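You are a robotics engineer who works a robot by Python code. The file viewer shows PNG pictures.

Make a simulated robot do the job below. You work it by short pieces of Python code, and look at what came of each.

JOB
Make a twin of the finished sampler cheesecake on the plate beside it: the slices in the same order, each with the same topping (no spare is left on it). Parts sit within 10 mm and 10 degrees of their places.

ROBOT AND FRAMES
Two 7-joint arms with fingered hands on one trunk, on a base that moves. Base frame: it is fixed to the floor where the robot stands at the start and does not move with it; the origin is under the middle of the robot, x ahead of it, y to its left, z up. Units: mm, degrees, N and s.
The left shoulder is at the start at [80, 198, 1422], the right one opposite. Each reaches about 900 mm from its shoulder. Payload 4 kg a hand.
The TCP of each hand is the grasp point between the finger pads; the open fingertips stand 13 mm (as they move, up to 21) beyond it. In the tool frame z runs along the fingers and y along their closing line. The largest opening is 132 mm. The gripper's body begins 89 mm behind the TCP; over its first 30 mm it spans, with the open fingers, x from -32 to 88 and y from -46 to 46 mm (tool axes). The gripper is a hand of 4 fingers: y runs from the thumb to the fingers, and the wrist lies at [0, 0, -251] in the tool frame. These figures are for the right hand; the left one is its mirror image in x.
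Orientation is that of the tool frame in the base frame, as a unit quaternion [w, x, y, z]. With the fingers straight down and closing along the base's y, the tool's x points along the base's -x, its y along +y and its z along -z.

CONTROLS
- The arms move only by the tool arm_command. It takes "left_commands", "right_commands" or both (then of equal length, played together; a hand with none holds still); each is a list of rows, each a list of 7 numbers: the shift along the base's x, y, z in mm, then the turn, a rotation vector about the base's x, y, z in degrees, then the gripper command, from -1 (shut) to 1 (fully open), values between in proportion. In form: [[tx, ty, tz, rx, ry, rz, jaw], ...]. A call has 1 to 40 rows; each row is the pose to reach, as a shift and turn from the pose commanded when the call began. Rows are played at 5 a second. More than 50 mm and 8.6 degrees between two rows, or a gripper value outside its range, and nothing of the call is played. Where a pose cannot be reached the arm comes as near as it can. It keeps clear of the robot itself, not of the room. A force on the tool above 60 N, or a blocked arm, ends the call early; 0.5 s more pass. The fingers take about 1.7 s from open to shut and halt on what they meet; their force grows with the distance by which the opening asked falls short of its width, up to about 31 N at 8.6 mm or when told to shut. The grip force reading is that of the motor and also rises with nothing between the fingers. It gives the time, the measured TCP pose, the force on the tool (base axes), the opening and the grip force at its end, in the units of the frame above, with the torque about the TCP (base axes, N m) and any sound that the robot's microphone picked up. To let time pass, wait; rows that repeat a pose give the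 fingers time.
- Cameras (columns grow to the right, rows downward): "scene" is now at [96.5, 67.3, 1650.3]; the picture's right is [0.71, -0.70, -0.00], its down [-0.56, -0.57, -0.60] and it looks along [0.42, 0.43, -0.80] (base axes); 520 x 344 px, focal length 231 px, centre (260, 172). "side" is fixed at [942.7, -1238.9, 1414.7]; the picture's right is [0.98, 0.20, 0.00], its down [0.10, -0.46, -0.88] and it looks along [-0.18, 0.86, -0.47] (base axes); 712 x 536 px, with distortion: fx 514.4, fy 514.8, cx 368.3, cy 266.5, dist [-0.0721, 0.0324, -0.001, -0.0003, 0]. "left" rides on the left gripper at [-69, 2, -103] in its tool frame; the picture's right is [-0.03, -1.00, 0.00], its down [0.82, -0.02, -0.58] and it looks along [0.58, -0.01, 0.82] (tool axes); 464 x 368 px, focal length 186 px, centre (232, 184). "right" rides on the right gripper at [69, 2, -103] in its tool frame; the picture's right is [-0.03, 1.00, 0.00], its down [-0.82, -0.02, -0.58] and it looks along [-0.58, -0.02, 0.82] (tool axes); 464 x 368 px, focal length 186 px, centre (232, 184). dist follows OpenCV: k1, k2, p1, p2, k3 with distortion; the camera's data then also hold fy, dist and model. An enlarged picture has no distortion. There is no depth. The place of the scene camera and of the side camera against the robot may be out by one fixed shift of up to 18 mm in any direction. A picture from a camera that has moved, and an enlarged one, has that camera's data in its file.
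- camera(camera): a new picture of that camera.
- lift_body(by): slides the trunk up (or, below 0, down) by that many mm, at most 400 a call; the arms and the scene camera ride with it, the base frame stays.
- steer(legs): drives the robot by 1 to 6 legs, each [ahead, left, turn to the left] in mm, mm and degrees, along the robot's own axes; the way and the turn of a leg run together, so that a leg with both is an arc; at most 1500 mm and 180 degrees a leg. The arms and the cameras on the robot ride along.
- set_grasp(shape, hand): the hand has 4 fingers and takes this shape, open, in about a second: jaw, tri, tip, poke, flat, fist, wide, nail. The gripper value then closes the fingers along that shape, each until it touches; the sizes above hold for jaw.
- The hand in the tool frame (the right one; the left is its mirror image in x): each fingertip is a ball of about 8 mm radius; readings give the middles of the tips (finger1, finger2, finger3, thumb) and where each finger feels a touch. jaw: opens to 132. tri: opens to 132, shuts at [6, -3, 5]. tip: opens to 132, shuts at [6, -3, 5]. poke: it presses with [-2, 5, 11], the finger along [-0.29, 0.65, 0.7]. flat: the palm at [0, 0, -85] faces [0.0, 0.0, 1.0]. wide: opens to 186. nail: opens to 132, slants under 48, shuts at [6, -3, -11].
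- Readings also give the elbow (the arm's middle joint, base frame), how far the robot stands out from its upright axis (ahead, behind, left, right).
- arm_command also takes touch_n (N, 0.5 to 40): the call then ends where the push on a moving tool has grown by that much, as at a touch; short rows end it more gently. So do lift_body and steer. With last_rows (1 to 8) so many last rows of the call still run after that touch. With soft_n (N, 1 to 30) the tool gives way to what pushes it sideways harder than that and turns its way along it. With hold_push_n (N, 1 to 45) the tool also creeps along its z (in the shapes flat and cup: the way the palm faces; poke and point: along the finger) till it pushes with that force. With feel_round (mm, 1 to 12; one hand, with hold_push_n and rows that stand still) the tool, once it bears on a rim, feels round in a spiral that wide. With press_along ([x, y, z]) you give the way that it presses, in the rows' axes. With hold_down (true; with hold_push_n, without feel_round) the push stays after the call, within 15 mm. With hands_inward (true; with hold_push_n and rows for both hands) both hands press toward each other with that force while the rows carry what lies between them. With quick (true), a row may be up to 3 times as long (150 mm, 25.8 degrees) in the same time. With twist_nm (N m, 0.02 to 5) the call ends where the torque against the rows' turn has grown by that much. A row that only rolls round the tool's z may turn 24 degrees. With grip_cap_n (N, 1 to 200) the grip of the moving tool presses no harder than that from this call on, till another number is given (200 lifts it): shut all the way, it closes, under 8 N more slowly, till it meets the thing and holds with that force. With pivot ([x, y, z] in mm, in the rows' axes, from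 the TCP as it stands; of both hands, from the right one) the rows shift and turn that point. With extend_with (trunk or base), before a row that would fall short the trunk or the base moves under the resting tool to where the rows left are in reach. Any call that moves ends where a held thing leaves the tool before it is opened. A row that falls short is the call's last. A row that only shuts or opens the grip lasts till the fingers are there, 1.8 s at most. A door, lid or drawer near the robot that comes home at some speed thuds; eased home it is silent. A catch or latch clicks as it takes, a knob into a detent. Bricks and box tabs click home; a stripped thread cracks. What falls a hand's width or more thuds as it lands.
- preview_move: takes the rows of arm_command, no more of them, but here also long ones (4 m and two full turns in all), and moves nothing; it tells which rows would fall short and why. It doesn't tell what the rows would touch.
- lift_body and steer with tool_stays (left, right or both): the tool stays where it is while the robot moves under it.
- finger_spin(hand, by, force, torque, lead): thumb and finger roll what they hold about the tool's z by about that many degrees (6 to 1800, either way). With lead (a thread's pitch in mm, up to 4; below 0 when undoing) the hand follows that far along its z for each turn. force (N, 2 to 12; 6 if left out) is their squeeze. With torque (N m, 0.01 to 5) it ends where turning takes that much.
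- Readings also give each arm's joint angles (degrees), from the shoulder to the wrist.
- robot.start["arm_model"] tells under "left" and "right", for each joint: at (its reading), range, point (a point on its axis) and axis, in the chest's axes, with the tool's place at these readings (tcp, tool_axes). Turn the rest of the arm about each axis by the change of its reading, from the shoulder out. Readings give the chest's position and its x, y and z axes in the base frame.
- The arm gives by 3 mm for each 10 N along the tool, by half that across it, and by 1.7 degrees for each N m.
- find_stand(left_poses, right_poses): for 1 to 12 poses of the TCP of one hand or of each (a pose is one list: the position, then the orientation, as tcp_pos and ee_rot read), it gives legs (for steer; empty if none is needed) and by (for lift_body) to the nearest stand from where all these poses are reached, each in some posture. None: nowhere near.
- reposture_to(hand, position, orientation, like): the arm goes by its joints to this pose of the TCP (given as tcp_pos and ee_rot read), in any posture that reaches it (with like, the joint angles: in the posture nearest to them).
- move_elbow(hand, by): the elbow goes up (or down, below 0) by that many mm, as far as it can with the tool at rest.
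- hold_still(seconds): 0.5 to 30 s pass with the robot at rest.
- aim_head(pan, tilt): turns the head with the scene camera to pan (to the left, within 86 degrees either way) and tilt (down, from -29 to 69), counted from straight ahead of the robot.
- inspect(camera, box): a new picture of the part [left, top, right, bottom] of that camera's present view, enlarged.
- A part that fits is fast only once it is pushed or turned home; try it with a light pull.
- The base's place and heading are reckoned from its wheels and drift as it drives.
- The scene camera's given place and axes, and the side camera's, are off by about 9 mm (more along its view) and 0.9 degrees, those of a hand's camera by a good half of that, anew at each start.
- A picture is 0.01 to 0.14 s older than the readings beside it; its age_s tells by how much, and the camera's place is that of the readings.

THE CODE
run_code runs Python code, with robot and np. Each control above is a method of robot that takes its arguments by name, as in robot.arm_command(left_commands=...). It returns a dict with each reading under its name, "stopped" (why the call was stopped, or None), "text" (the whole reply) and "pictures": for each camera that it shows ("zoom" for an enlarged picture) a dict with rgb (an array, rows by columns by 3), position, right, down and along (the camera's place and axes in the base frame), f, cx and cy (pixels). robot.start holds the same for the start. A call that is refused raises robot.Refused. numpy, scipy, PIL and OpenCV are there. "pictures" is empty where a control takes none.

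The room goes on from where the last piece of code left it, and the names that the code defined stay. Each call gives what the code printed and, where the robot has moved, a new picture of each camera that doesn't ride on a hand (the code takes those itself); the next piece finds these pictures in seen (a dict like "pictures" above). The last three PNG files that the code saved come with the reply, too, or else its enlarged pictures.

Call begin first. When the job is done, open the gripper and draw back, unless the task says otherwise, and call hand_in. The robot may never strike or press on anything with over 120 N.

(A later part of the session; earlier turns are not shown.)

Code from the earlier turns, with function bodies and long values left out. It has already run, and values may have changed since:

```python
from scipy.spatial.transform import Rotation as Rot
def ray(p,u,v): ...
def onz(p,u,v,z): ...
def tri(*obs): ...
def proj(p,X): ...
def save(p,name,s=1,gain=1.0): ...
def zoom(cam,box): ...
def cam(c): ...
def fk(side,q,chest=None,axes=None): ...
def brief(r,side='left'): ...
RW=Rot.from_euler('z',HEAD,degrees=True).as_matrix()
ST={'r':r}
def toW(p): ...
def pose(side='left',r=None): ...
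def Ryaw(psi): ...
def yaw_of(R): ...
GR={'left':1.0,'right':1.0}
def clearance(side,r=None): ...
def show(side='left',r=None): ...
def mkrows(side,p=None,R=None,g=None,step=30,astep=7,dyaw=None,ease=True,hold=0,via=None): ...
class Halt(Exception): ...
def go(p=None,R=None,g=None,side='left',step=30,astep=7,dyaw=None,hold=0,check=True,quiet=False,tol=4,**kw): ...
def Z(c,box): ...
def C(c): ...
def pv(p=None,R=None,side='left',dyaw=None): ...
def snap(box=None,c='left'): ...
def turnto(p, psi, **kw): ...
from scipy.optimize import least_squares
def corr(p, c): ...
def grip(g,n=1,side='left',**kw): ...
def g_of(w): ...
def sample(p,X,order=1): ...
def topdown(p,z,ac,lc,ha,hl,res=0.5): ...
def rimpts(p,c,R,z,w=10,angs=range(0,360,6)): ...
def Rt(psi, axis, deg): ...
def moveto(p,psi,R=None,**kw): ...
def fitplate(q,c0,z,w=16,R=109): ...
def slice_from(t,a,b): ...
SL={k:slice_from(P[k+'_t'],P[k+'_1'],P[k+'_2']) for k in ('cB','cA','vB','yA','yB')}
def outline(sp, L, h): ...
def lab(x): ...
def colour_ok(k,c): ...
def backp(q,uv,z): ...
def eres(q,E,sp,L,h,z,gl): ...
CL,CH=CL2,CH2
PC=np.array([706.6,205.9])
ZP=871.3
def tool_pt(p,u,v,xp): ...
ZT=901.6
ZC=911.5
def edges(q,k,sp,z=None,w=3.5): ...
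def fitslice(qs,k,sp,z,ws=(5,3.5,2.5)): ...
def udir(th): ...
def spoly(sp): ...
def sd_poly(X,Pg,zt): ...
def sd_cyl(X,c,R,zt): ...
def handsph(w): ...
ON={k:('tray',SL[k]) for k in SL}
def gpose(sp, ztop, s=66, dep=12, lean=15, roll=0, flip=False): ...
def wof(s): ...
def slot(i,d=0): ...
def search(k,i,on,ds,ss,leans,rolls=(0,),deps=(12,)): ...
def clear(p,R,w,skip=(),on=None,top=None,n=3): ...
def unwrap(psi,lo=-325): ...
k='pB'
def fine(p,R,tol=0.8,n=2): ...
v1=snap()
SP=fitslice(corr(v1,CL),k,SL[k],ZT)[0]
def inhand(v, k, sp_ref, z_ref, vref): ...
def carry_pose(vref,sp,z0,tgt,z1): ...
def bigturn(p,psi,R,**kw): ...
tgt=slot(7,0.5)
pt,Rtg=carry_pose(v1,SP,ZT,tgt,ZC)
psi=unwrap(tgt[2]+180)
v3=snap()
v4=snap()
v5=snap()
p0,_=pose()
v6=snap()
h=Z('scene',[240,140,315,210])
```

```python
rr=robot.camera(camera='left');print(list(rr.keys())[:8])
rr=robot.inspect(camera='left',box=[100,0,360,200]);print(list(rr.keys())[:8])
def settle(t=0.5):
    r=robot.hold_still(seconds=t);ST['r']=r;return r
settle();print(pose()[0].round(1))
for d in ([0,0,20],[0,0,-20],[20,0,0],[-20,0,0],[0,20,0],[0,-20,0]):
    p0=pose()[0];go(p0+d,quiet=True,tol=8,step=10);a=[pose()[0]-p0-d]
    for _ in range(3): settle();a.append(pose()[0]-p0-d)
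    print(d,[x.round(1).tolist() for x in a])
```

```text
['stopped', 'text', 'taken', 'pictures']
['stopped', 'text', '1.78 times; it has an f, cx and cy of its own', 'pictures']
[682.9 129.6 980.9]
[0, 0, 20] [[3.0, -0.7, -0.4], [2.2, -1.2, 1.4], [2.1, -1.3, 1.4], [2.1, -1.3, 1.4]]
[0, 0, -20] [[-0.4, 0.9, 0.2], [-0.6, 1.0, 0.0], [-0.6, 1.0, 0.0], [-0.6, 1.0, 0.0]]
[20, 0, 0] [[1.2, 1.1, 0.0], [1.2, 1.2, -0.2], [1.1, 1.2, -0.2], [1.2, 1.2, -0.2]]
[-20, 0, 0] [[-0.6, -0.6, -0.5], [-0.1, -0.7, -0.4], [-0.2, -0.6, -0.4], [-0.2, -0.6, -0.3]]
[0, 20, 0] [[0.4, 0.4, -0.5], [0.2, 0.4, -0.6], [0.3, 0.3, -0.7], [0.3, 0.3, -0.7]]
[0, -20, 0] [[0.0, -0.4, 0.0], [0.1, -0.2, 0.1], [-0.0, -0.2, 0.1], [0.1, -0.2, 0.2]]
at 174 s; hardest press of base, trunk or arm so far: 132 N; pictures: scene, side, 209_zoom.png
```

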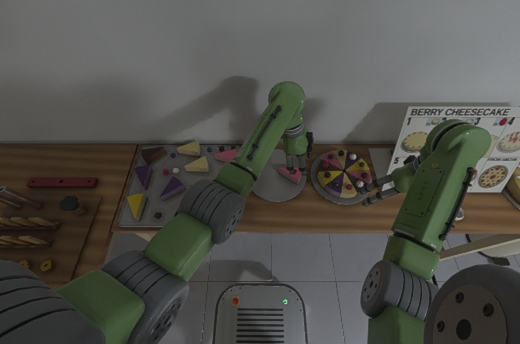

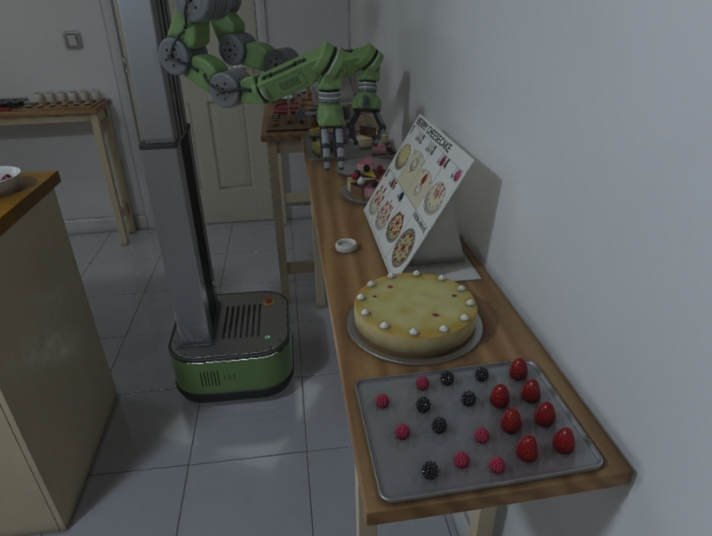

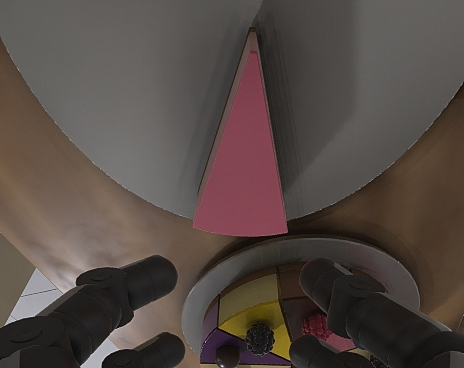

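```python
def go(p=None,R=None,g=None,side='left',step=30,astep=7,dyaw=None,hold=0,check=True,quiet=True,tol=6,**kw):
    rows=mkrows(side,p,R,g,step,astep,dyaw,hold=hold)
    assert len(rows)<=40,len(rows)
    if check and (p is not None or R is not None):
        t=robot.preview_move(**{side+'_commands':rows})['text']
        if not t.startswith('every row is in reach'): print(t);raise Halt('preview')
    r=robot.arm_command(**{side+'_commands':rows},**kw);ST['r']=r;ST['stop']=r['stopped']
    if g is not None: GR[side]=g
    if r['stopped'] or 'leant' in r['text'] or 'sound' in r['text'] or 'hear' in r['text']: show(side)
    if 'leant' in r['text'] or clearance(side)<145: show(side);raise Halt('trunk')
    if r['stopped'] and 'touch_n' not in kw: raise Halt('stopped')
    settle()
    if not quiet: show(side)
    if 'touch_n' not in kw and 'hold_push_n' not in kw and p is not None and np.linalg.norm(pose(side)[0]-p)>tol: show(side);raise Halt('short')
    return r
def fine(p,R,tol=0.8,n=2):
    for _ in range(n):
        p0,Ra=pose()
        if np.linalg.norm(p0-p)<tol and np.degrees(Rot.from_matrix(R@Ra.T).magnitude())<0.5: break
        go(p,R,check=False)
def rs(sp): return np.round(sp,1).tolist()
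def grasp(k,sp,zt,G,margin=11,cap=5):
    p,R,psi=gpose(sp,zt,**G);w=wof(G['s'])/np.cos(np.radians(G['roll']))
    print('grasp clearance',clear(p,R,w+margin,skip=(k,)))
    go(p+[0,0,30],R,g=g_of(w+margin),step=20);fine(p+[0,0,30],R)
    go(p,R,step=5,touch_n=3)
    if ST['stop']: raise Halt('touch on the way down')
    fine(p,R)
    grip(-1,grip_cap_n=cap)
    for _ in range(6):
        r=grip(-1,n=4)
        if r['left_finger_force']>0.6*cap: break
    settle();v=snap();SP,n,e=fitslice(corr(v,CL),k,sp,zt);print('held',rs(SP),n,e);show()
    return v,SP
def setdown(k,tgt,v1,SP,z0,G,rel=8,maxcorr=3):
    pt,Rg=carry_pose(v1,SP,z0,tgt,ZC)
    go(pt+[0,0,4],Rg,step=6,touch_n=3)
    if ST['stop']: raise Halt('touch on the way down')
    fine(pt+[0,0,4],Rg)
    go(pt+[0,0,-0.5],Rg,step=1.5,touch_n=2.5)
    for it in range(maxcorr+1):
        v=snap();sp,n,e=fitslice(corr(v,CL),k,tgt,ZC);print(' at',rs(sp-tgt),n,e,'F',ST['r']['left_ft_force'],'z',(pose()[0][2]-pt[2]).round(1))
        back=np.linalg.norm(sp[:2]+udir(sp[2])[:2]*80-tgt[:2]-udir(tgt[2])[:2]*80)
        if (np.linalg.norm((sp-tgt)[:2])<1.3 and back<1.3) or it==maxcorr or e>0.6: break
        p2,R2=carry_pose(v,sp,ZC,tgt,ZC);p2[2]=pt[2]+0.5;go(p2,R2,check=False,step=2,astep=1)
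    w=wof(G['s'])/np.cos(np.radians(G['roll']))
    grip(g_of(w+rel),n=3);settle()
    p0,Ra=pose();go(p0+[0,0,26],Ra,step=7);go(p0+[0,0,70],Ra)
    v=snap();sp,n,e=fitslice(corr(v,CL),k,tgt,ZC);print('set',rs(sp),'off',rs(sp-tgt),n,e)
    ON[k]=('plate',sp);return v
PC=np.array([706.5,205.3])
ON[k]=('plate',np.array([710.3,202.2,251.4]));G=dict(s=63,dep=12,lean=15,roll=0)
v1,SP=grasp(k,ON[k][1],ZC,G)
p0,Ra=pose();go(p0+[0,0,10],Ra,step=4)
v=snap();print('inhand',inhand(v,k,SP,ZC,v1))
v6=setdown(k,slot(7,0.5),v1,SP,ZC,G)
save(np.hstack([v1['rgb'],v['rgb'],v6['rgb']]),'l',1,1.3)
```

```text
grasp clearance [('plate', 18.0), ('floor', 27.3), ('model', 29.4)]
held [710.7, 202.8, 251.2] [14, 17, 8] 0.23
t185.5 left W [686.2 127.6 908.1] yaw 71.3 zax [-0.084 -0.244 -0.966] F [0.  0.1 0.3] open 24.4 gf 3.4 q [-30, 24, 31, 36, 49, -107, -135] clr 163 stop None
  >> left_touch: [[-17.7, 20.8, 5.3], -, -, [-16.4, -19.9, 4.6]]
inhand (array([710.13906613, 202.40630392, 251.39145832]), [17, 17, 9], 0.16)
 at [2.0, -0.4, 0.0] [14, 17, 7] 0.15 F [-0.6, -0.2, 0.0] z 1.1
 at [-1.1, 1.8, -0.0] [17, 17, 7] 0.18 F [0.6, -0.4, -0.4] z -0.2
 at [0.2, -1.4, 0.1] [17, 17, 7] 0.25 F [0.1, -0.3, -1.4] z 0.5
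 at [0.2, -0.7, 0.1] [14, 17, 8] 0.16 F [-0.3, -0.5, -1.6] z -0.6
set [705.4, 201.1, 253.7] off [-0.1, -0.9, 0.2] [17, 17, 10] 0.06
at 204 s; hardest press of base, trunk or arm so far: 132 N; pictures: scene, side, l.png
```

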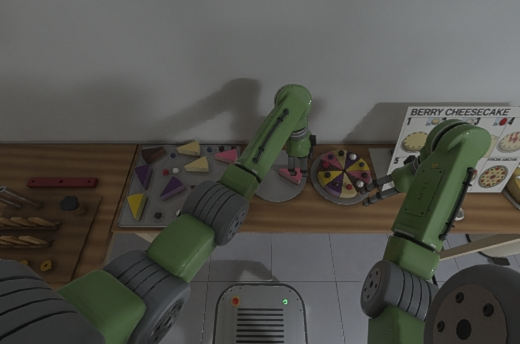

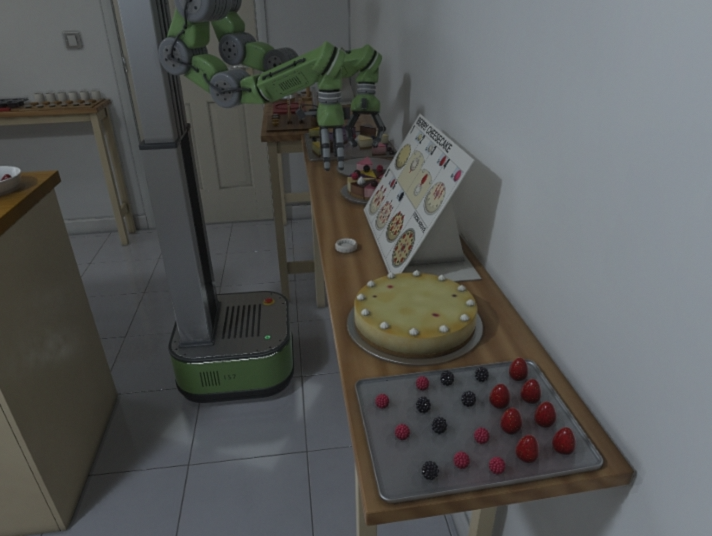

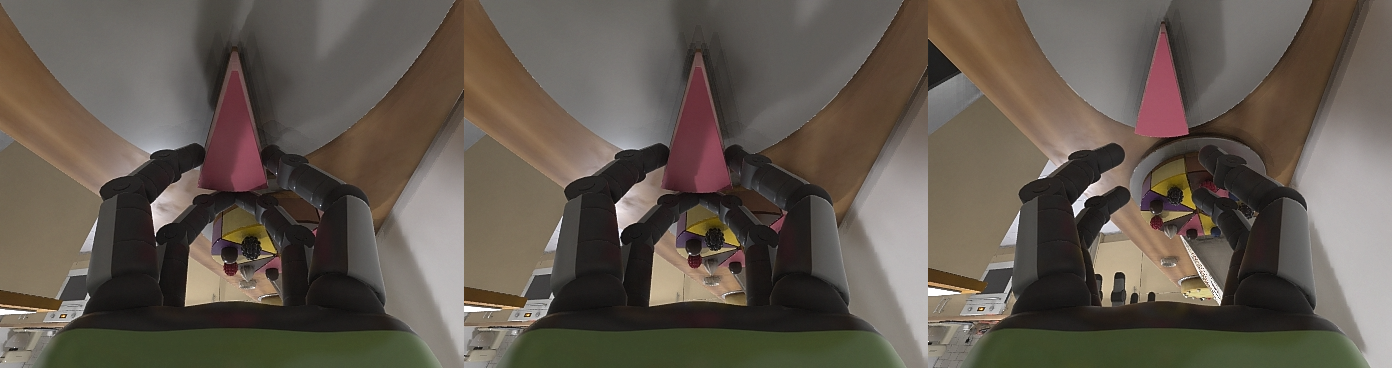

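```python
SAFE=992
def rise(z=SAFE):
    p0,Ra=pose()
    if p0[2]<z-3: go([p0[0],p0[1],z],Ra)
def travel(p,psi,R,g=None,via=None):
    rise()
    if abs(psi-ST['yaw'])>50:
        v_=via if via is not None else [665,np.clip((pose()[0][1]+p[1])/2,290,520),SAFE]
        p0,Ra=pose()
        if p0[0]>740 or p0[1]<200: go([min(p0[0],715),max(p0[1],220),SAFE],Ra)
        bigturn(v_,psi,R,g=g)
    moveto(p,psi,R,g=g)
def fetch(k,G,margin=11,psi=None,lift=True):
    sp=ON[k][1];p,R,ps=gpose(sp,ZT,**G);psi=unwrap(ps) if psi is None else psi
    w=wof(G['s'])/np.cos(np.radians(G['roll']))
    travel(p+[0,0,80],psi,R,g=g_of(w+margin))
    v=snap();s2,n,e=fitslice(corr(v,CL),k,sp,ZT);print(k,'seen',rs(s2),'diff',rs(s2-sp),n,e);save(v,'hover',1.5,1.3)
    if np.abs(s2-sp).max()>3.5 or min(n[:2])<4: raise Halt('slice not as expected')
    ON[k]=('tray',s2)
    v1,SP=grasp(k,s2,ZT,G,margin)
    p0,Ra=pose();go(p0+[0,0,16],Ra,step=5);go(p0+[0,0,80],Ra,step=16)
    v2=snap();s3,n,e=inhand(v2,k,SP,ZT,v1);print('in hand',rs(s3-SP),n,e,'gf',ST['r']['left_finger_force'])
    save(np.hstack([v1['rgb'],v2['rgb']]),'held',1.3,1.3)
    if np.abs(s3-SP).max()>4 or e>0.9: raise Halt('slice moved in the hand')
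    ST['hold']=(k,v1,SP,G);return v1,SP
def deliver(i,d,psi=None,side=0,**kw):
    k,v1,SP,G=ST['hold'];tgt=slot(i,d);tgt[:2]+=udir(tgt[2]+90)[:2]*side
    pt,Rg=carry_pose(v1,SP,ZT,tgt,ZC);psi=unwrap(tgt[2]+180) if psi is None else psi
    print('place clearance',clear(pt,Rg,wof(G['s'])+6,skip=(k,)))
    travel(pt+[0,0,72],psi,Rg)
    v=snap();s3,n,e=inhand(v,k,SP,ZT,v1);print('in hand',rs(s3-SP),n,e);save(v,'over',1.5,1.3)
    try: pl=fitplate(corr(v,CL),PC,ZP,w=8);print('plate',pl)
    except Exception as ex: pl=None;print('plate fit failed')
    if np.abs(s3-SP).max()>4 or e>0.9: raise Halt('slice moved in the hand')
    if pl is None or np.abs(pl[0][:2]-PC).max()>4: raise Halt('plate?')
    go(pt+[0,0,48],Rg,step=12);fine(pt+[0,0,48],Rg,tol=1.2,n=1)
    v=setdown(k,tgt,v1,SP,ZT,G,**kw);save(v,'set',1.5,1.3)
fetch('cB',dict(s=61,dep=12,lean=15,roll=0),margin=10)
deliver(0,1)
```

```text
cB seen [713.6, 539.6, -74.4] diff [-1.5, 0.4, -0.1] [17, 17, 10] 0.17
grasp clearance [('cA', 4.2), ('pA', 14.0), ('floor', 17.4)]
held [714.7, 539.4, -74.6] [17, 17, 4] 0.13
t221.4 left W [733.3 466.1 900.6] yaw 105.8 zax [ 0.063 -0.244 -0.968] F [0.4 0.2 1.9] open 22.3 gf 4.1 q [8, 6, 44, 44, 52, -114, -134] clr 200 stop None
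  >> left_touch: [[-16.8, 19.6, 5.9], -, -, [-17.6, -20.1, 5.7]]
in hand [-0.1, 1.9, 0.0] [17, 17, 0] 0.24 gf 4.9
place clearance [('plate', 19.4), ('floor', 28.7), ('wall', 40.4)]
in hand [0.2, 2.1, -0.6] [15, 13, 0] 0.33
plate (array([706.2, 205.8, 109.4]), 25, np.float64(0.13))
 at [-0.6, -2.6, -0.4] [13, 14, 2] 0.18 F [0.0, 0.4, -0.4] z -1.5
 at [-0.5, -0.1, 0.8] [13, 14, 0] 0.18 F [0.2, 0.3, -1.0] z 0.8
set [710.4, 204.7, 2.1] off [-0.1, -0.7, 0.6] [17, 17, 10] 0.28
at 250 s; hardest press of base, trunk or arm so far: 132 N; pictures: scene, side, held.png, over.png, set.png
```

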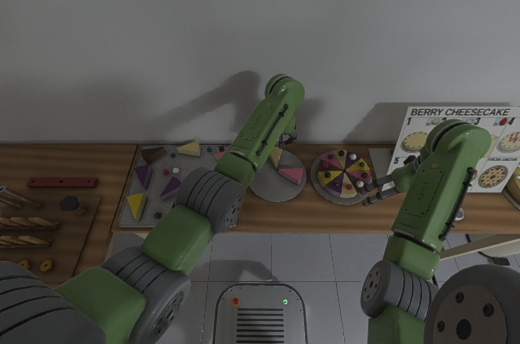

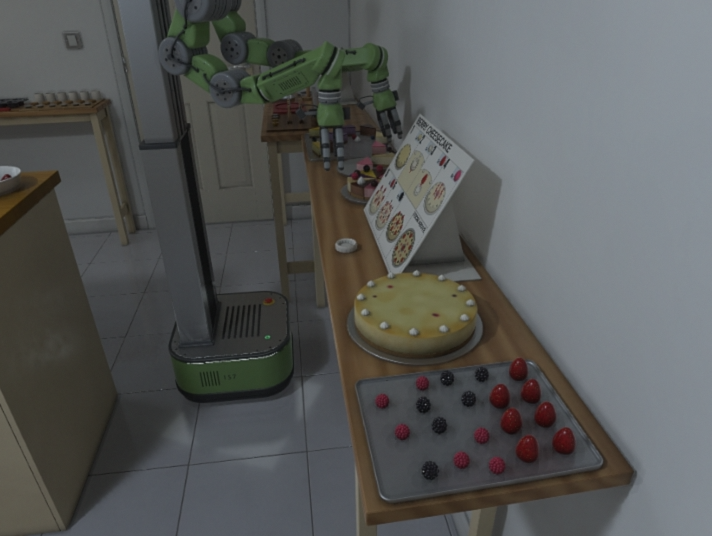

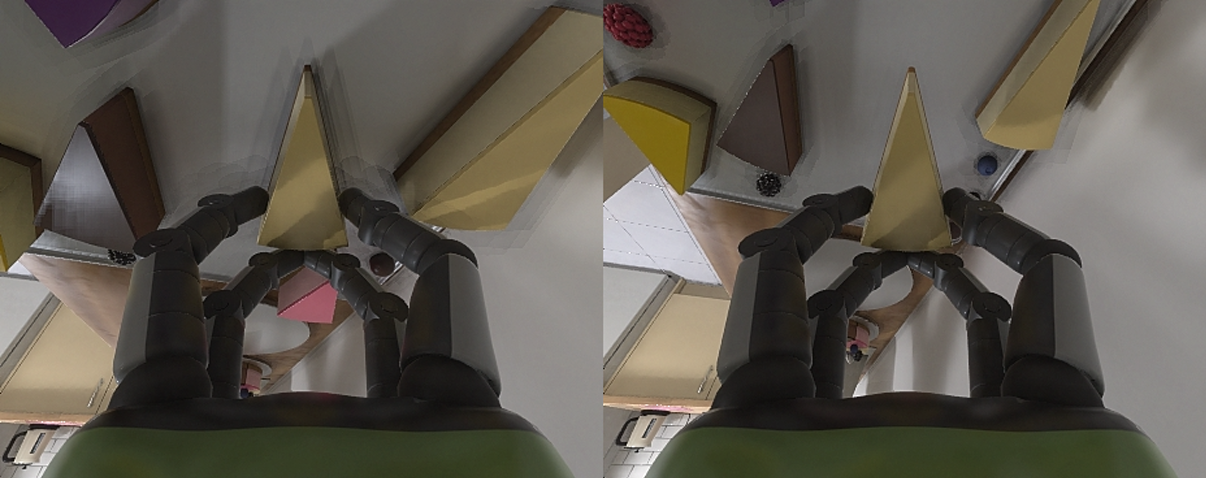

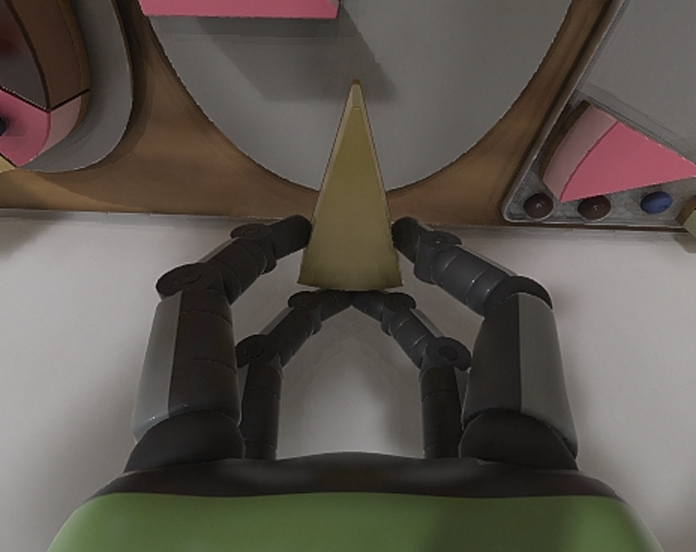

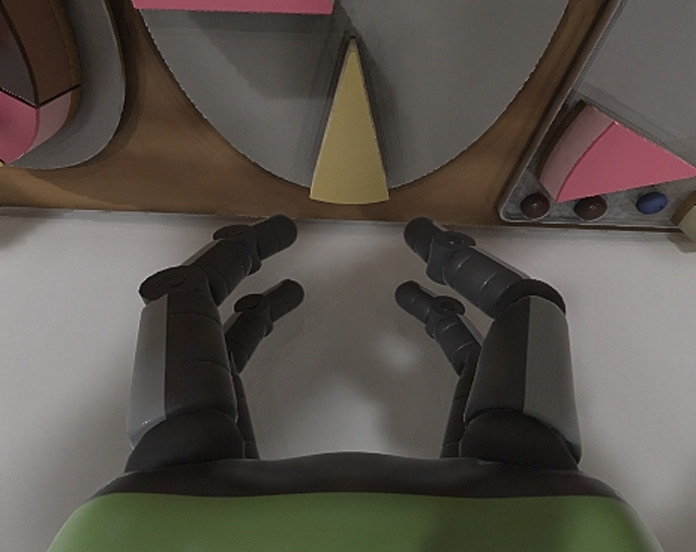

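```python
def ik(p,R,psi,q0=None):
    r=ST['r'];Cx=np.array(r['chest axes']).T;cp=np.array(r['chest position'])
    pc=Cx.T@(RW@p-cp);Rc=Cx.T@RW@R
    q0=np.array(r['left_joint angles'],float) if q0 is None else np.array(q0,float);q0[6]+=psi-ST['yaw']
    def f(q):
        t,Rr,_=fk('left',q);return np.r_[t-pc,np.degrees(Rot.from_matrix(Rr@Rc.T).as_rotvec())*5,(q-q0)[1:4]*0.02]
    s=least_squares(f,q0);return np.round(s.x).astype(int).tolist(),round(float(np.linalg.norm(s.fun[:6])),1)
for G in [dict(s=61,dep=14,lean=15,roll=14),dict(s=61,dep=14,lean=20,roll=17),dict(s=61,dep=14,lean=5,roll=17),dict(s=61,dep=14,lean=15,roll=17,flip=True)]:
    w=wof(G['s'])/np.cos(np.radians(G['roll']))
    p,R,ps=gpose(SL['cA'],ZT,**G);print(G,clear(p,R,w+10,skip=('cA',)),ik(p,R,unwrap(ps)))
    p,R,ps=gpose(slot(5,1),ZC,**G);print('    ',clear(p,R,w+8,skip=('cA',)),ik(p,R,unwrap(ps)),ik(p+[0,0,80],R,unwrap(ps)))
for i in (1,2,3,4,6,8,9):
    p,R,ps=gpose(slot(i,27),ZC,s=70,lean=15)
    print(i,unwrap(ps),ik(p,R,unwrap(ps)),ik(p+[0,0,80],R,unwrap(ps)))
```

```text
{'s': 61, 'dep': 14, 'lean': 15, 'roll': 14} [('wall', 3.7), ('floor', 7.3), ('blue2', 26.1)] ([12, 13, 48, 25, 43, -89, -164], 0.0)
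     [('plate', 8.1), ('floor', 17.4), ('pB', 23.0)] ([-23, 5, 54, 31, 61, -121, 156], 0.0) ([-23, 4, 60, 39, 75, -142, 174], 0.0)
{'s': 61, 'dep': 14, 'lean': 20, 'roll': 17} [('floor', 5.6), ('wall', 6.7), ('blue2', 27.7)] ([15, 11, 49, 26, 49, -87, -170], 0.0)
     [('plate', 6.4), ('floor', 15.7), ('pB', 22.9)] ([-21, 11, 50, 27, 66, -124, 154], 0.0) ([-21, 8, 57, 34, 82, -145, 173], 0.0)
{'s': 61, 'dep': 14, 'lean': 5, 'roll': 17} [('wall', 3.4), ('floor', 5.4), ('blue2', 22.2)] ([7, 7, 52, 29, 30, -84, -157], 0.0)
     [('plate', 6.3), ('floor', 15.6), ('pB', 26.0)] ([-24, -8, 60, 43, 54, -111, 151], 0.0) ([-24, -9, 64, 51, 65, -130, 166], 0.0)
{'s': 61, 'dep': 14, 'lean': 15, 'roll': 17, 'flip': True} [('floor', 5.5), ('wall', 5.7), ('blue2', 25.6)] ([12, 9, 51, 28, 42, -86, 14], 0.0)
     [('plate', 6.4), ('floor', 15.7), ('pB', 24.2)] ([-22, 4, 54, 32, 62, -120, -27], 0.0) ([-22, 2, 61, 40, 76, -140, -9], 0.0)
1 -142.5 ([-24, 28, 38, 18, 14, -92, 1], 0.0) ([-23, 24, 48, 24, 22, -109, 5], 0.0)
2 -106.5 ([-23, 16, 48, 24, 20, -109, 42], 0.0) ([-23, 14, 55, 31, 30, -127, 49], 0.0)
3 -70.5 ([-24, 6, 54, 31, 34, -127, 88], 0.0) ([-24, 5, 60, 38, 50, -150, 102], 0.0)
4 -34.5 ([-28, 2, 56, 34, 50, -137, 135], 0.0) ([-28, 1, 62, 42, 81, -173, 166], 0.0)
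6 -322.5 ([-34, 12, 50, 27, 53, -115, -160], 0.0) ([-34, 11, 57, 34, 65, -134, -145], 0.0)
8 -250.5 ([-32, 36, 31, 16, 34, -83, -107], 0.0) ([-32, 31, 43, 21, 40, -100, -98], 0.0)
9 -214.5 ([-29, 43, 23, 14, 23, -77, -74], 0.0) ([-29, 36, 39, 19, 29, -93, -68], 0.0)
at 250 s; hardest press of base, trunk or arm so far: 132 N; pictures: none, as the robot has not moved
```

```python
G=dict(s=61,dep=13,lean=12,roll=16,flip=True)
fetch('cA',G,margin=9)
```

```text
cA seen [795.6, 582.5, -82.5] diff [-0.7, 1.0, 0.3] [17, 16, 9] 0.15
grasp clearance [('wall', 5.1), ('floor', 7.2), ('blue2', 25.2)]
held [795.9, 581.9, -82.6] [16, 16, 5] 0.08
t275.7 left W [803.2 505.5 897. ] yaw -82.5 zax [ 0.298 -0.166 -0.94 ] F [-0.1 -0.1  0. ] open 10.3 gf 5.0 q [11, 8, 53, 26, 38, -85, 18] clr 201 stop None
  >> left_touch: [-, [16.4, 20.5, 3.2], [17.6, -21.0, 7.1], -]
in hand [-0.4, -0.0, -0.0] [16, 16, 4] 0.39 gf 5.2
at 281 s; hardest press of base, trunk or arm so far: 132 N; pictures: scene, side, hover.png, held.png
```

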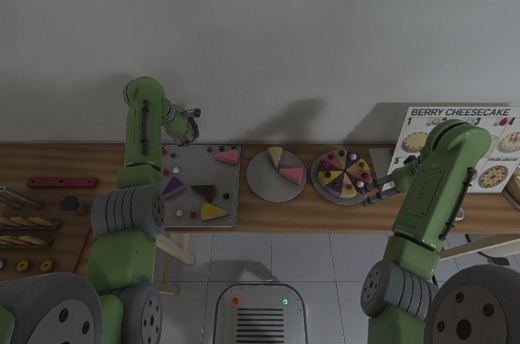

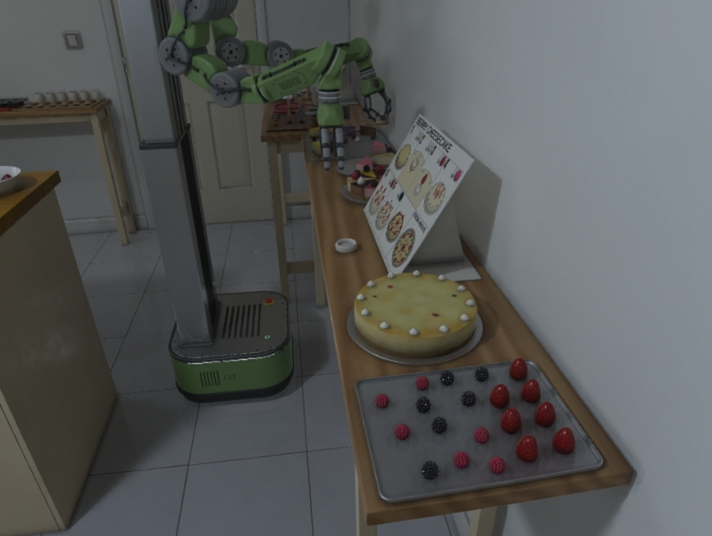

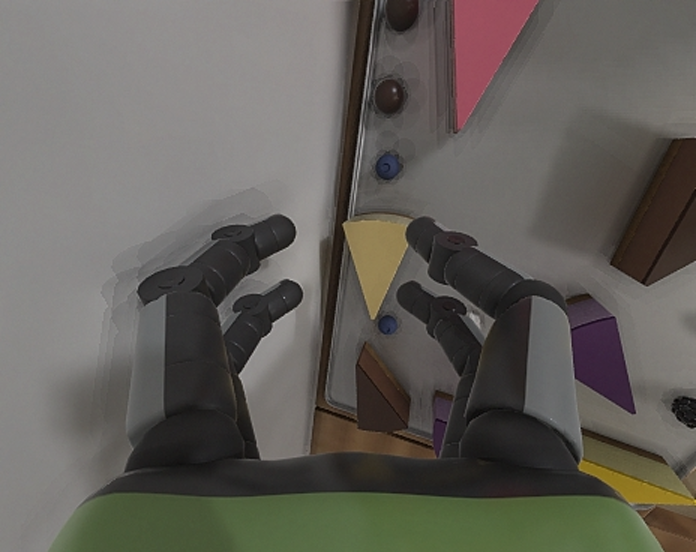

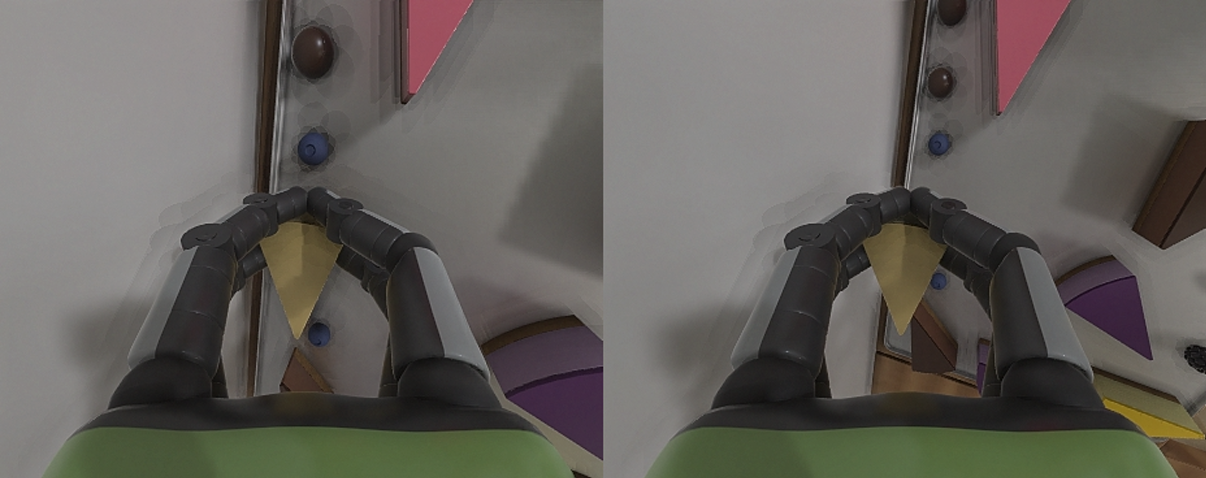

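```python
deliver(5,1,psi=-178.5)
```

```text
place clearance [('plate', 8.5), ('floor', 17.8), ('pB', 25.0)]
in hand [-4.2, 0.5, 2.6] [11, 6, 1] 0.13
plate (array([706.5, 205. , 109.7]), 31, np.float64(0.13))
Traceback (most recent call last):
  File "code41", line 2, in <module>
    deliver(5,1,psi=-178.5)
    ~~~~~~~^^^^^^^^^^^^^^^^
  File "code38", line 35, in deliver
    if np.abs(s3-SP).max()>4 or e>0.9: raise Halt('slice moved in the hand')
                                       ^^^^^^^^^^^^^^^^^^^^^^^^^^^^^^^^^^^^^
Halt: slice moved in the hand
at 294 s; hardest press of base, trunk or arm so far: 132 N; pictures: scene, side, over.png
```

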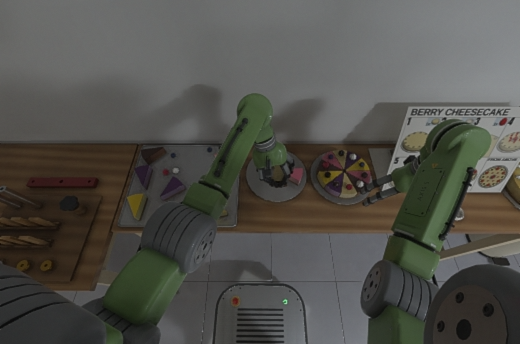

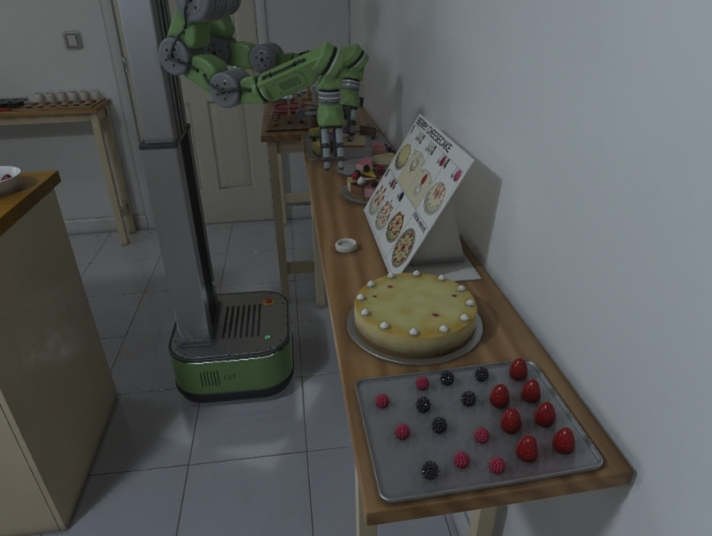

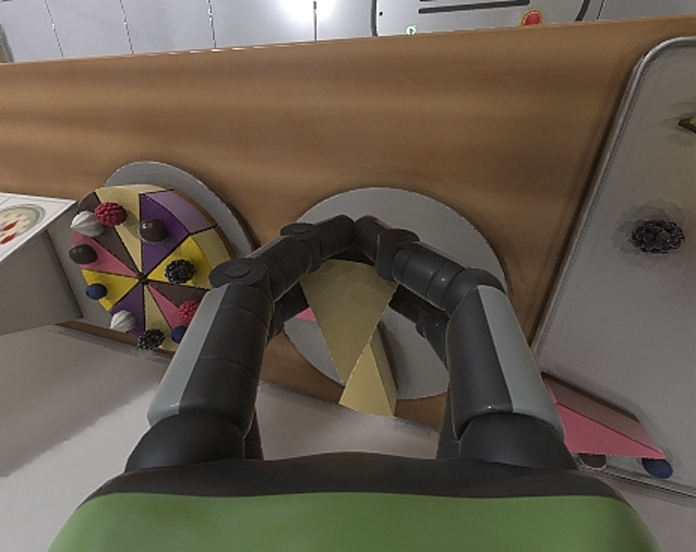

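```python
def setdown(k,tgt,v1,SP,z0,G,rel=8,maxcorr=3,out=0,tol=1.3):
    t0=tgt.copy();t0[:2]+=udir(tgt[2])[:2]*out
    pt,Rg=carry_pose(v1,SP,z0,t0,ZC)
    go(pt+[0,0,4],Rg,step=6,touch_n=3)
    if ST['stop']: raise Halt('touch on the way down')
    fine(pt+[0,0,4],Rg)
    go(pt+[0,0,-0.3],Rg,step=1.5,touch_n=2.5)
    guess=t0
    for it in range(maxcorr+1):
        v=snap();sp,n,e=fitslice(corr(v,CL),k,guess,ZC,ws=(4,3,2.5));print(' at',rs(sp-tgt),n,e,'F',ST['r']['left_ft_force'],'z',(pose()[0][2]-pt[2]).round(1))
        back=np.linalg.norm(sp[:2]+udir(sp[2])[:2]*80-tgt[:2]-udir(tgt[2])[:2]*80)
        if (np.linalg.norm((sp-tgt)[:2])<tol and back<tol) or it==maxcorr: break
        if e>0.6 or min(n[:2])<5: save(v,'bad',2,1.3);raise Halt('poor fit')
        p2,R2=carry_pose(v,sp,ZC,tgt,ZC);p2[2]=pt[2]+0.5;go(p2,R2,check=False,step=2,astep=1);guess=tgt
    w=wof(G['s'])/np.cos(np.radians(G['roll']))
    grip(g_of(w+rel),n=3);settle()
    p0,Ra=pose();go(p0+[0,0,28],Ra,step=7);go(p0+[0,0,70],Ra)
    v=snap();sp,n,e=fitslice(corr(v,CL),k,tgt,ZC,ws=(4,3,2.5));print('set',rs(sp),'off',rs(sp-tgt),n,e)
    ON[k]=('plate',sp);return v
k,v1,SP,G=ST['hold'];tgt=slot(5,1)
pt,Rg=carry_pose(v1,SP,ZT,slot(5,8),ZC)
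go(pt+[0,0,46],Rg,step=12);fine(pt+[0,0,46],Rg,tol=1.2,n=1)
v=snap();q=dict(corr(v1,CL));q['rgb']=v['rgb'];s3,n,e=fitslice(q,k,SP,ZT,ws=(2.5,2));print(rs(s3-SP),n,e)
im=np.hstack([v1['rgb'][150:290,170:300],v['rgb'][150:290,170:300]]);save(im,'cmp',4,1.4)
if np.abs(s3-SP).max()<2.5:
    v=setdown(k,tgt,v1,SP,ZT,G,out=7);save(v,'set',1.5,1.3)
```

```text
[-4.3, 0.6, 3.0] [12, 11, 4] 0.44
at 300 s; hardest press of base, trunk or arm so far: 132 N; pictures: scene, side, cmp.png
```

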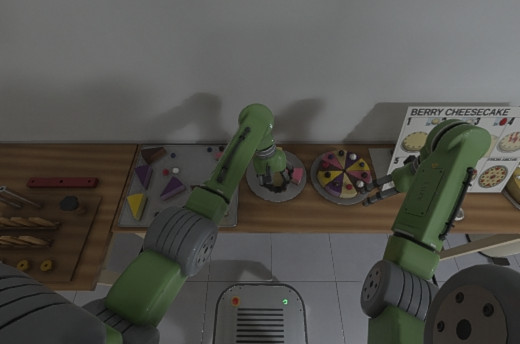

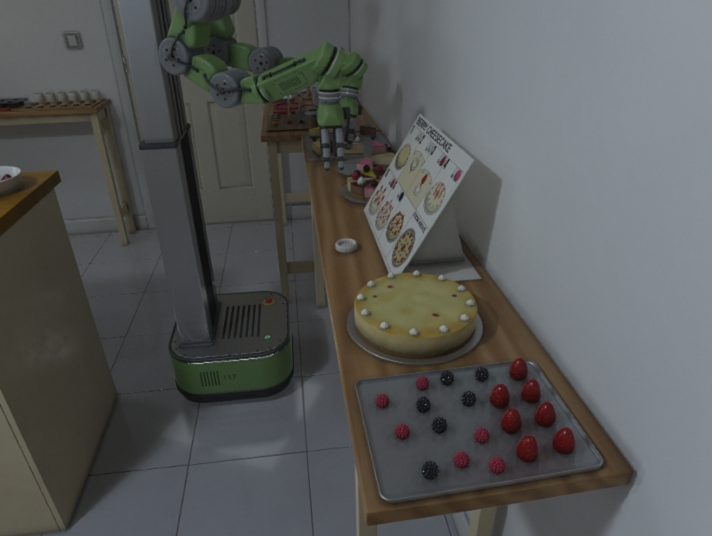

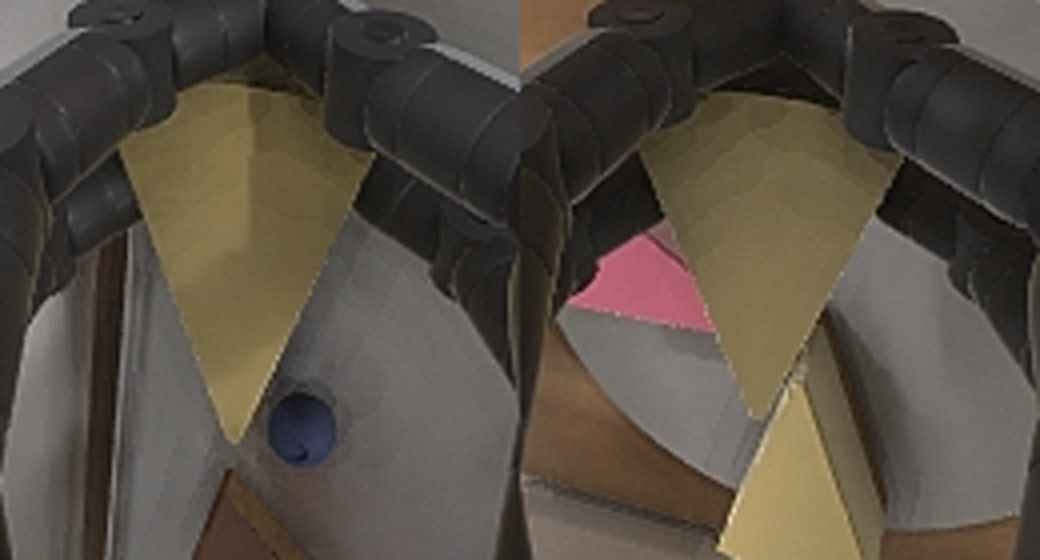

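```python
v=setdown(k,tgt,v1,SP,ZT,G,out=7);save(v,'set',1.5,1.3)
```

```text
at [-6.0, 1.1, 0.1] [16, 15, 2] 0.21 F [-0.6, -0.4, -1.4] z 0.6
 at [-0.3, 0.5, -0.1] [16, 16, 2] 0.19 F [-0.5, 0.6, 0.1] z 0.9
set [700.1, 202.5, 180.4] off [-2.4, -2.7, -1.1] [17, 17, 7] 0.09
at 317 s; hardest press of base, trunk or arm so far: 132 N; pictures: scene, side, set.png
```

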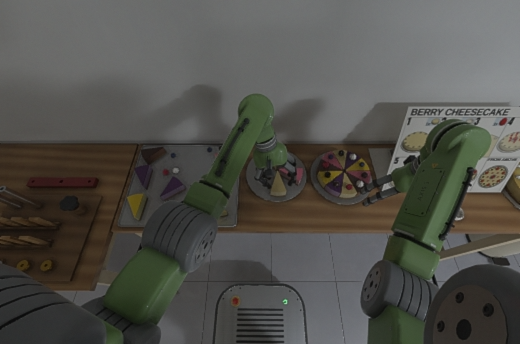

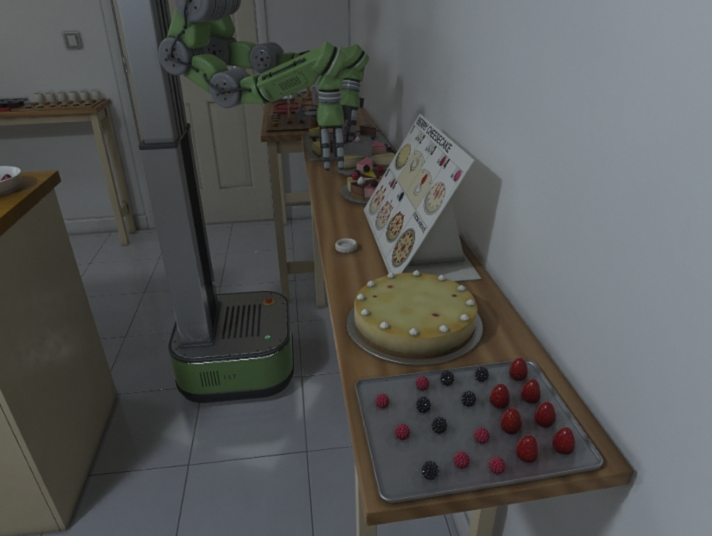

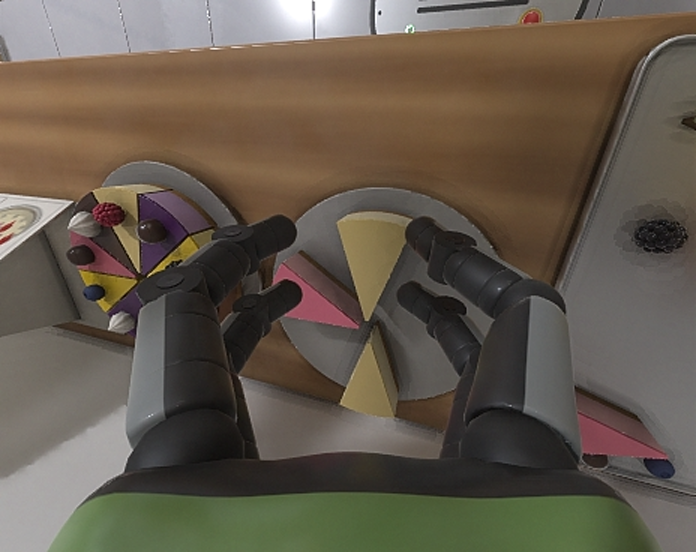

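```python
G=dict(s=62,dep=13,lean=10,roll=0,flip=True)
v1,SP=grasp('cA',ON['cA'][1],ZC,G,cap=6)
v=setdown('cA',slot(5,1),v1,SP,ZC,G)
for G in [dict(s=60,dep=12,lean=20,roll=0),dict(s=60,dep=12,lean=12,roll=0),dict(s=60,dep=12,lean=28,roll=0)]:
    p,R,ps=gpose(ON['bB'][1],ZT,**G);print(G,clear(p,R,wof(60)+9,skip=('bB',)),ik(p+[0,0,90],R,unwrap(ps)))
    p,R,ps=gpose(slot(2,1),ZC,**G);print('    ',clear(p,R,wof(60)+8,skip=('bB',)),ik(p+[0,0,80],R,unwrap(ps)))
```

```text
grasp clearance [('plate', 16.9), ('pB', 19.9), ('floor', 26.2)]
held [698.7, 200.9, 180.7] [16, 15, 4] 0.17
t329.3 left W [620.8 201.6 906.9] yaw -179.5 zax [-0.174  0.    -0.985] F [-0.4  0.6 -0.9] open 7.8 gf 5.7 q [-31, 6, 60, 22, 46, -119, -18] clr 187 stop None
  >> left_touch: [-, [16.7, 21.1, 5.0], [16.1, -20.1, 4.8], -]
 at [-0.0, 1.4, -0.0] [15, 14, 3] 0.12 F [-0.6, -0.9, -1.9] z 1.4
 at [1.4, 0.6, 0.0] [15, 14, 3] 0.12 F [0.7, 1.1, -0.5] z -0.7
 at [-2.1, 0.1, 0.1] [15, 14, 2] 0.12 F [0.4, 0.1, -0.6] z -0.9
 at [-1.2, -0.6, 0.1] [14, 14, 2] 0.22 F [-0.9, 0.3, -1.5] z 1.5
set [702.1, 205.7, 181.6] off [-0.4, 0.5, 0.1] [17, 17, 10] 0.06
{'s': 60, 'dep': 12, 'lean': 20, 'roll': 0} [('yB', 2.1), ('floor', 17.4), ('black2', 29.0)] ([9, -24, 88, 36, 72, -138, -147], 0.0)
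     [('cB', 14.3), ('plate', 18.0), ('floor', 27.3)] ([-29, 17, 63, 13, 21, -120, 52], 0.0)
{'s': 60, 'dep': 12, 'lean': 12, 'roll': 0} [('yB', 0.1), ('floor', 17.3), ('black2', 25.7)] ([4, -28, 90, 41, 62, -135, -147], 0.0)
     [('cB', 16.9), ('plate', 17.9), ('floor', 27.2)] ([-25, 14, 66, 14, 28, -118, 48], 0.0)
{'s': 60, 'dep': 12, 'lean': 28, 'roll': 0} [('yB', 3.7), ('floor', 17.5), ('black2', 32.9)] ([13, -19, 86, 31, 81, -142, -147], 0.0)
     [('cB', 11.3), ('plate', 18.1), ('floor', 27.4)] ([-33, 20, 59, 11, 15, -121, 56], 0.0)
at 344 s; hardest press of base, trunk or arm so far: 132 N; pictures: scene, side
```

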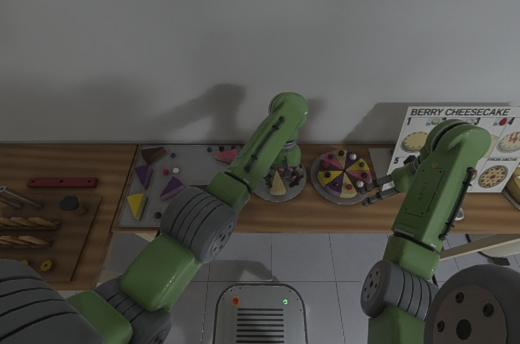

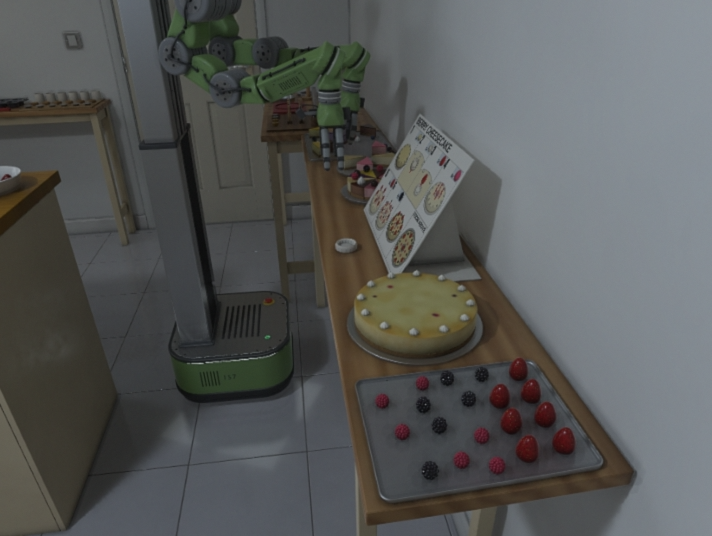

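```python
grasp.__defaults__=(11,7)
fetch('bB',dict(s=60,dep=11,lean=24,roll=0),margin=9)
deliver(2,1,out=4)
```

```text
bB seen [642.3, 507.8, -105.2] diff [0.7, 1.0, 0.4] [16, 14, 10] 0.37
grasp clearance [('yB', 4.4), ('floor', 18.5), ('black2', 32.9)]
held [642.3, 507.8, -105.2] [0, 0, 0] 9
t366.7 left W [622.1 435.1 903.4] yaw 74.9 zax [-0.106 -0.392 -0.914] F [-0.7  0.1  0.4] open 22.3 gf 5.1 q [11, -10, 50, 58, 74, -137, -149] clr 191 stop None
  >> left_touch: [[-16.6, 19.8, 5.6], -, -, [-16.9, -19.4, 6.0]]
in hand [0.6, -0.5, -1.1] [8, 7, 0] 0.14 gf 7.1
place clearance [('cB', 14.9), ('plate', 20.0), ('floor', 29.3)]
in hand [-0.9, -0.5, 1.4] [9, 12, 3] 0.22
plate (array([705.7, 204.6, 108.5]), 17, np.float64(0.09))
 at [1.1, 3.8, 0.0] [0, 0, 0] 9 F [0.6, -0.2, -1.3] z 0.4
Traceback (most recent call last):
  File "code45", line 4, in <module>
    deliver(2,1,out=4)
    ~~~~~~~^^^^^^^^^^^
  File "code38", line 38, in deliver
    v=setdown(k,tgt,v1,SP,ZT,G,**kw);save(v,'set',1.5,1.3)
  File "code42", line 14, in setdown
    if e>0.6 or min(n[:2])<5: save(v,'bad',2,1.3);raise Halt('poor fit')
                                                  ^^^^^^^^^^^^^^^^^^^^^^
Halt: poor fit
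at 392 s; hardest press of base, trunk or arm so far: 132 N; pictures: scene, side, held.png, over.png, bad.png
```

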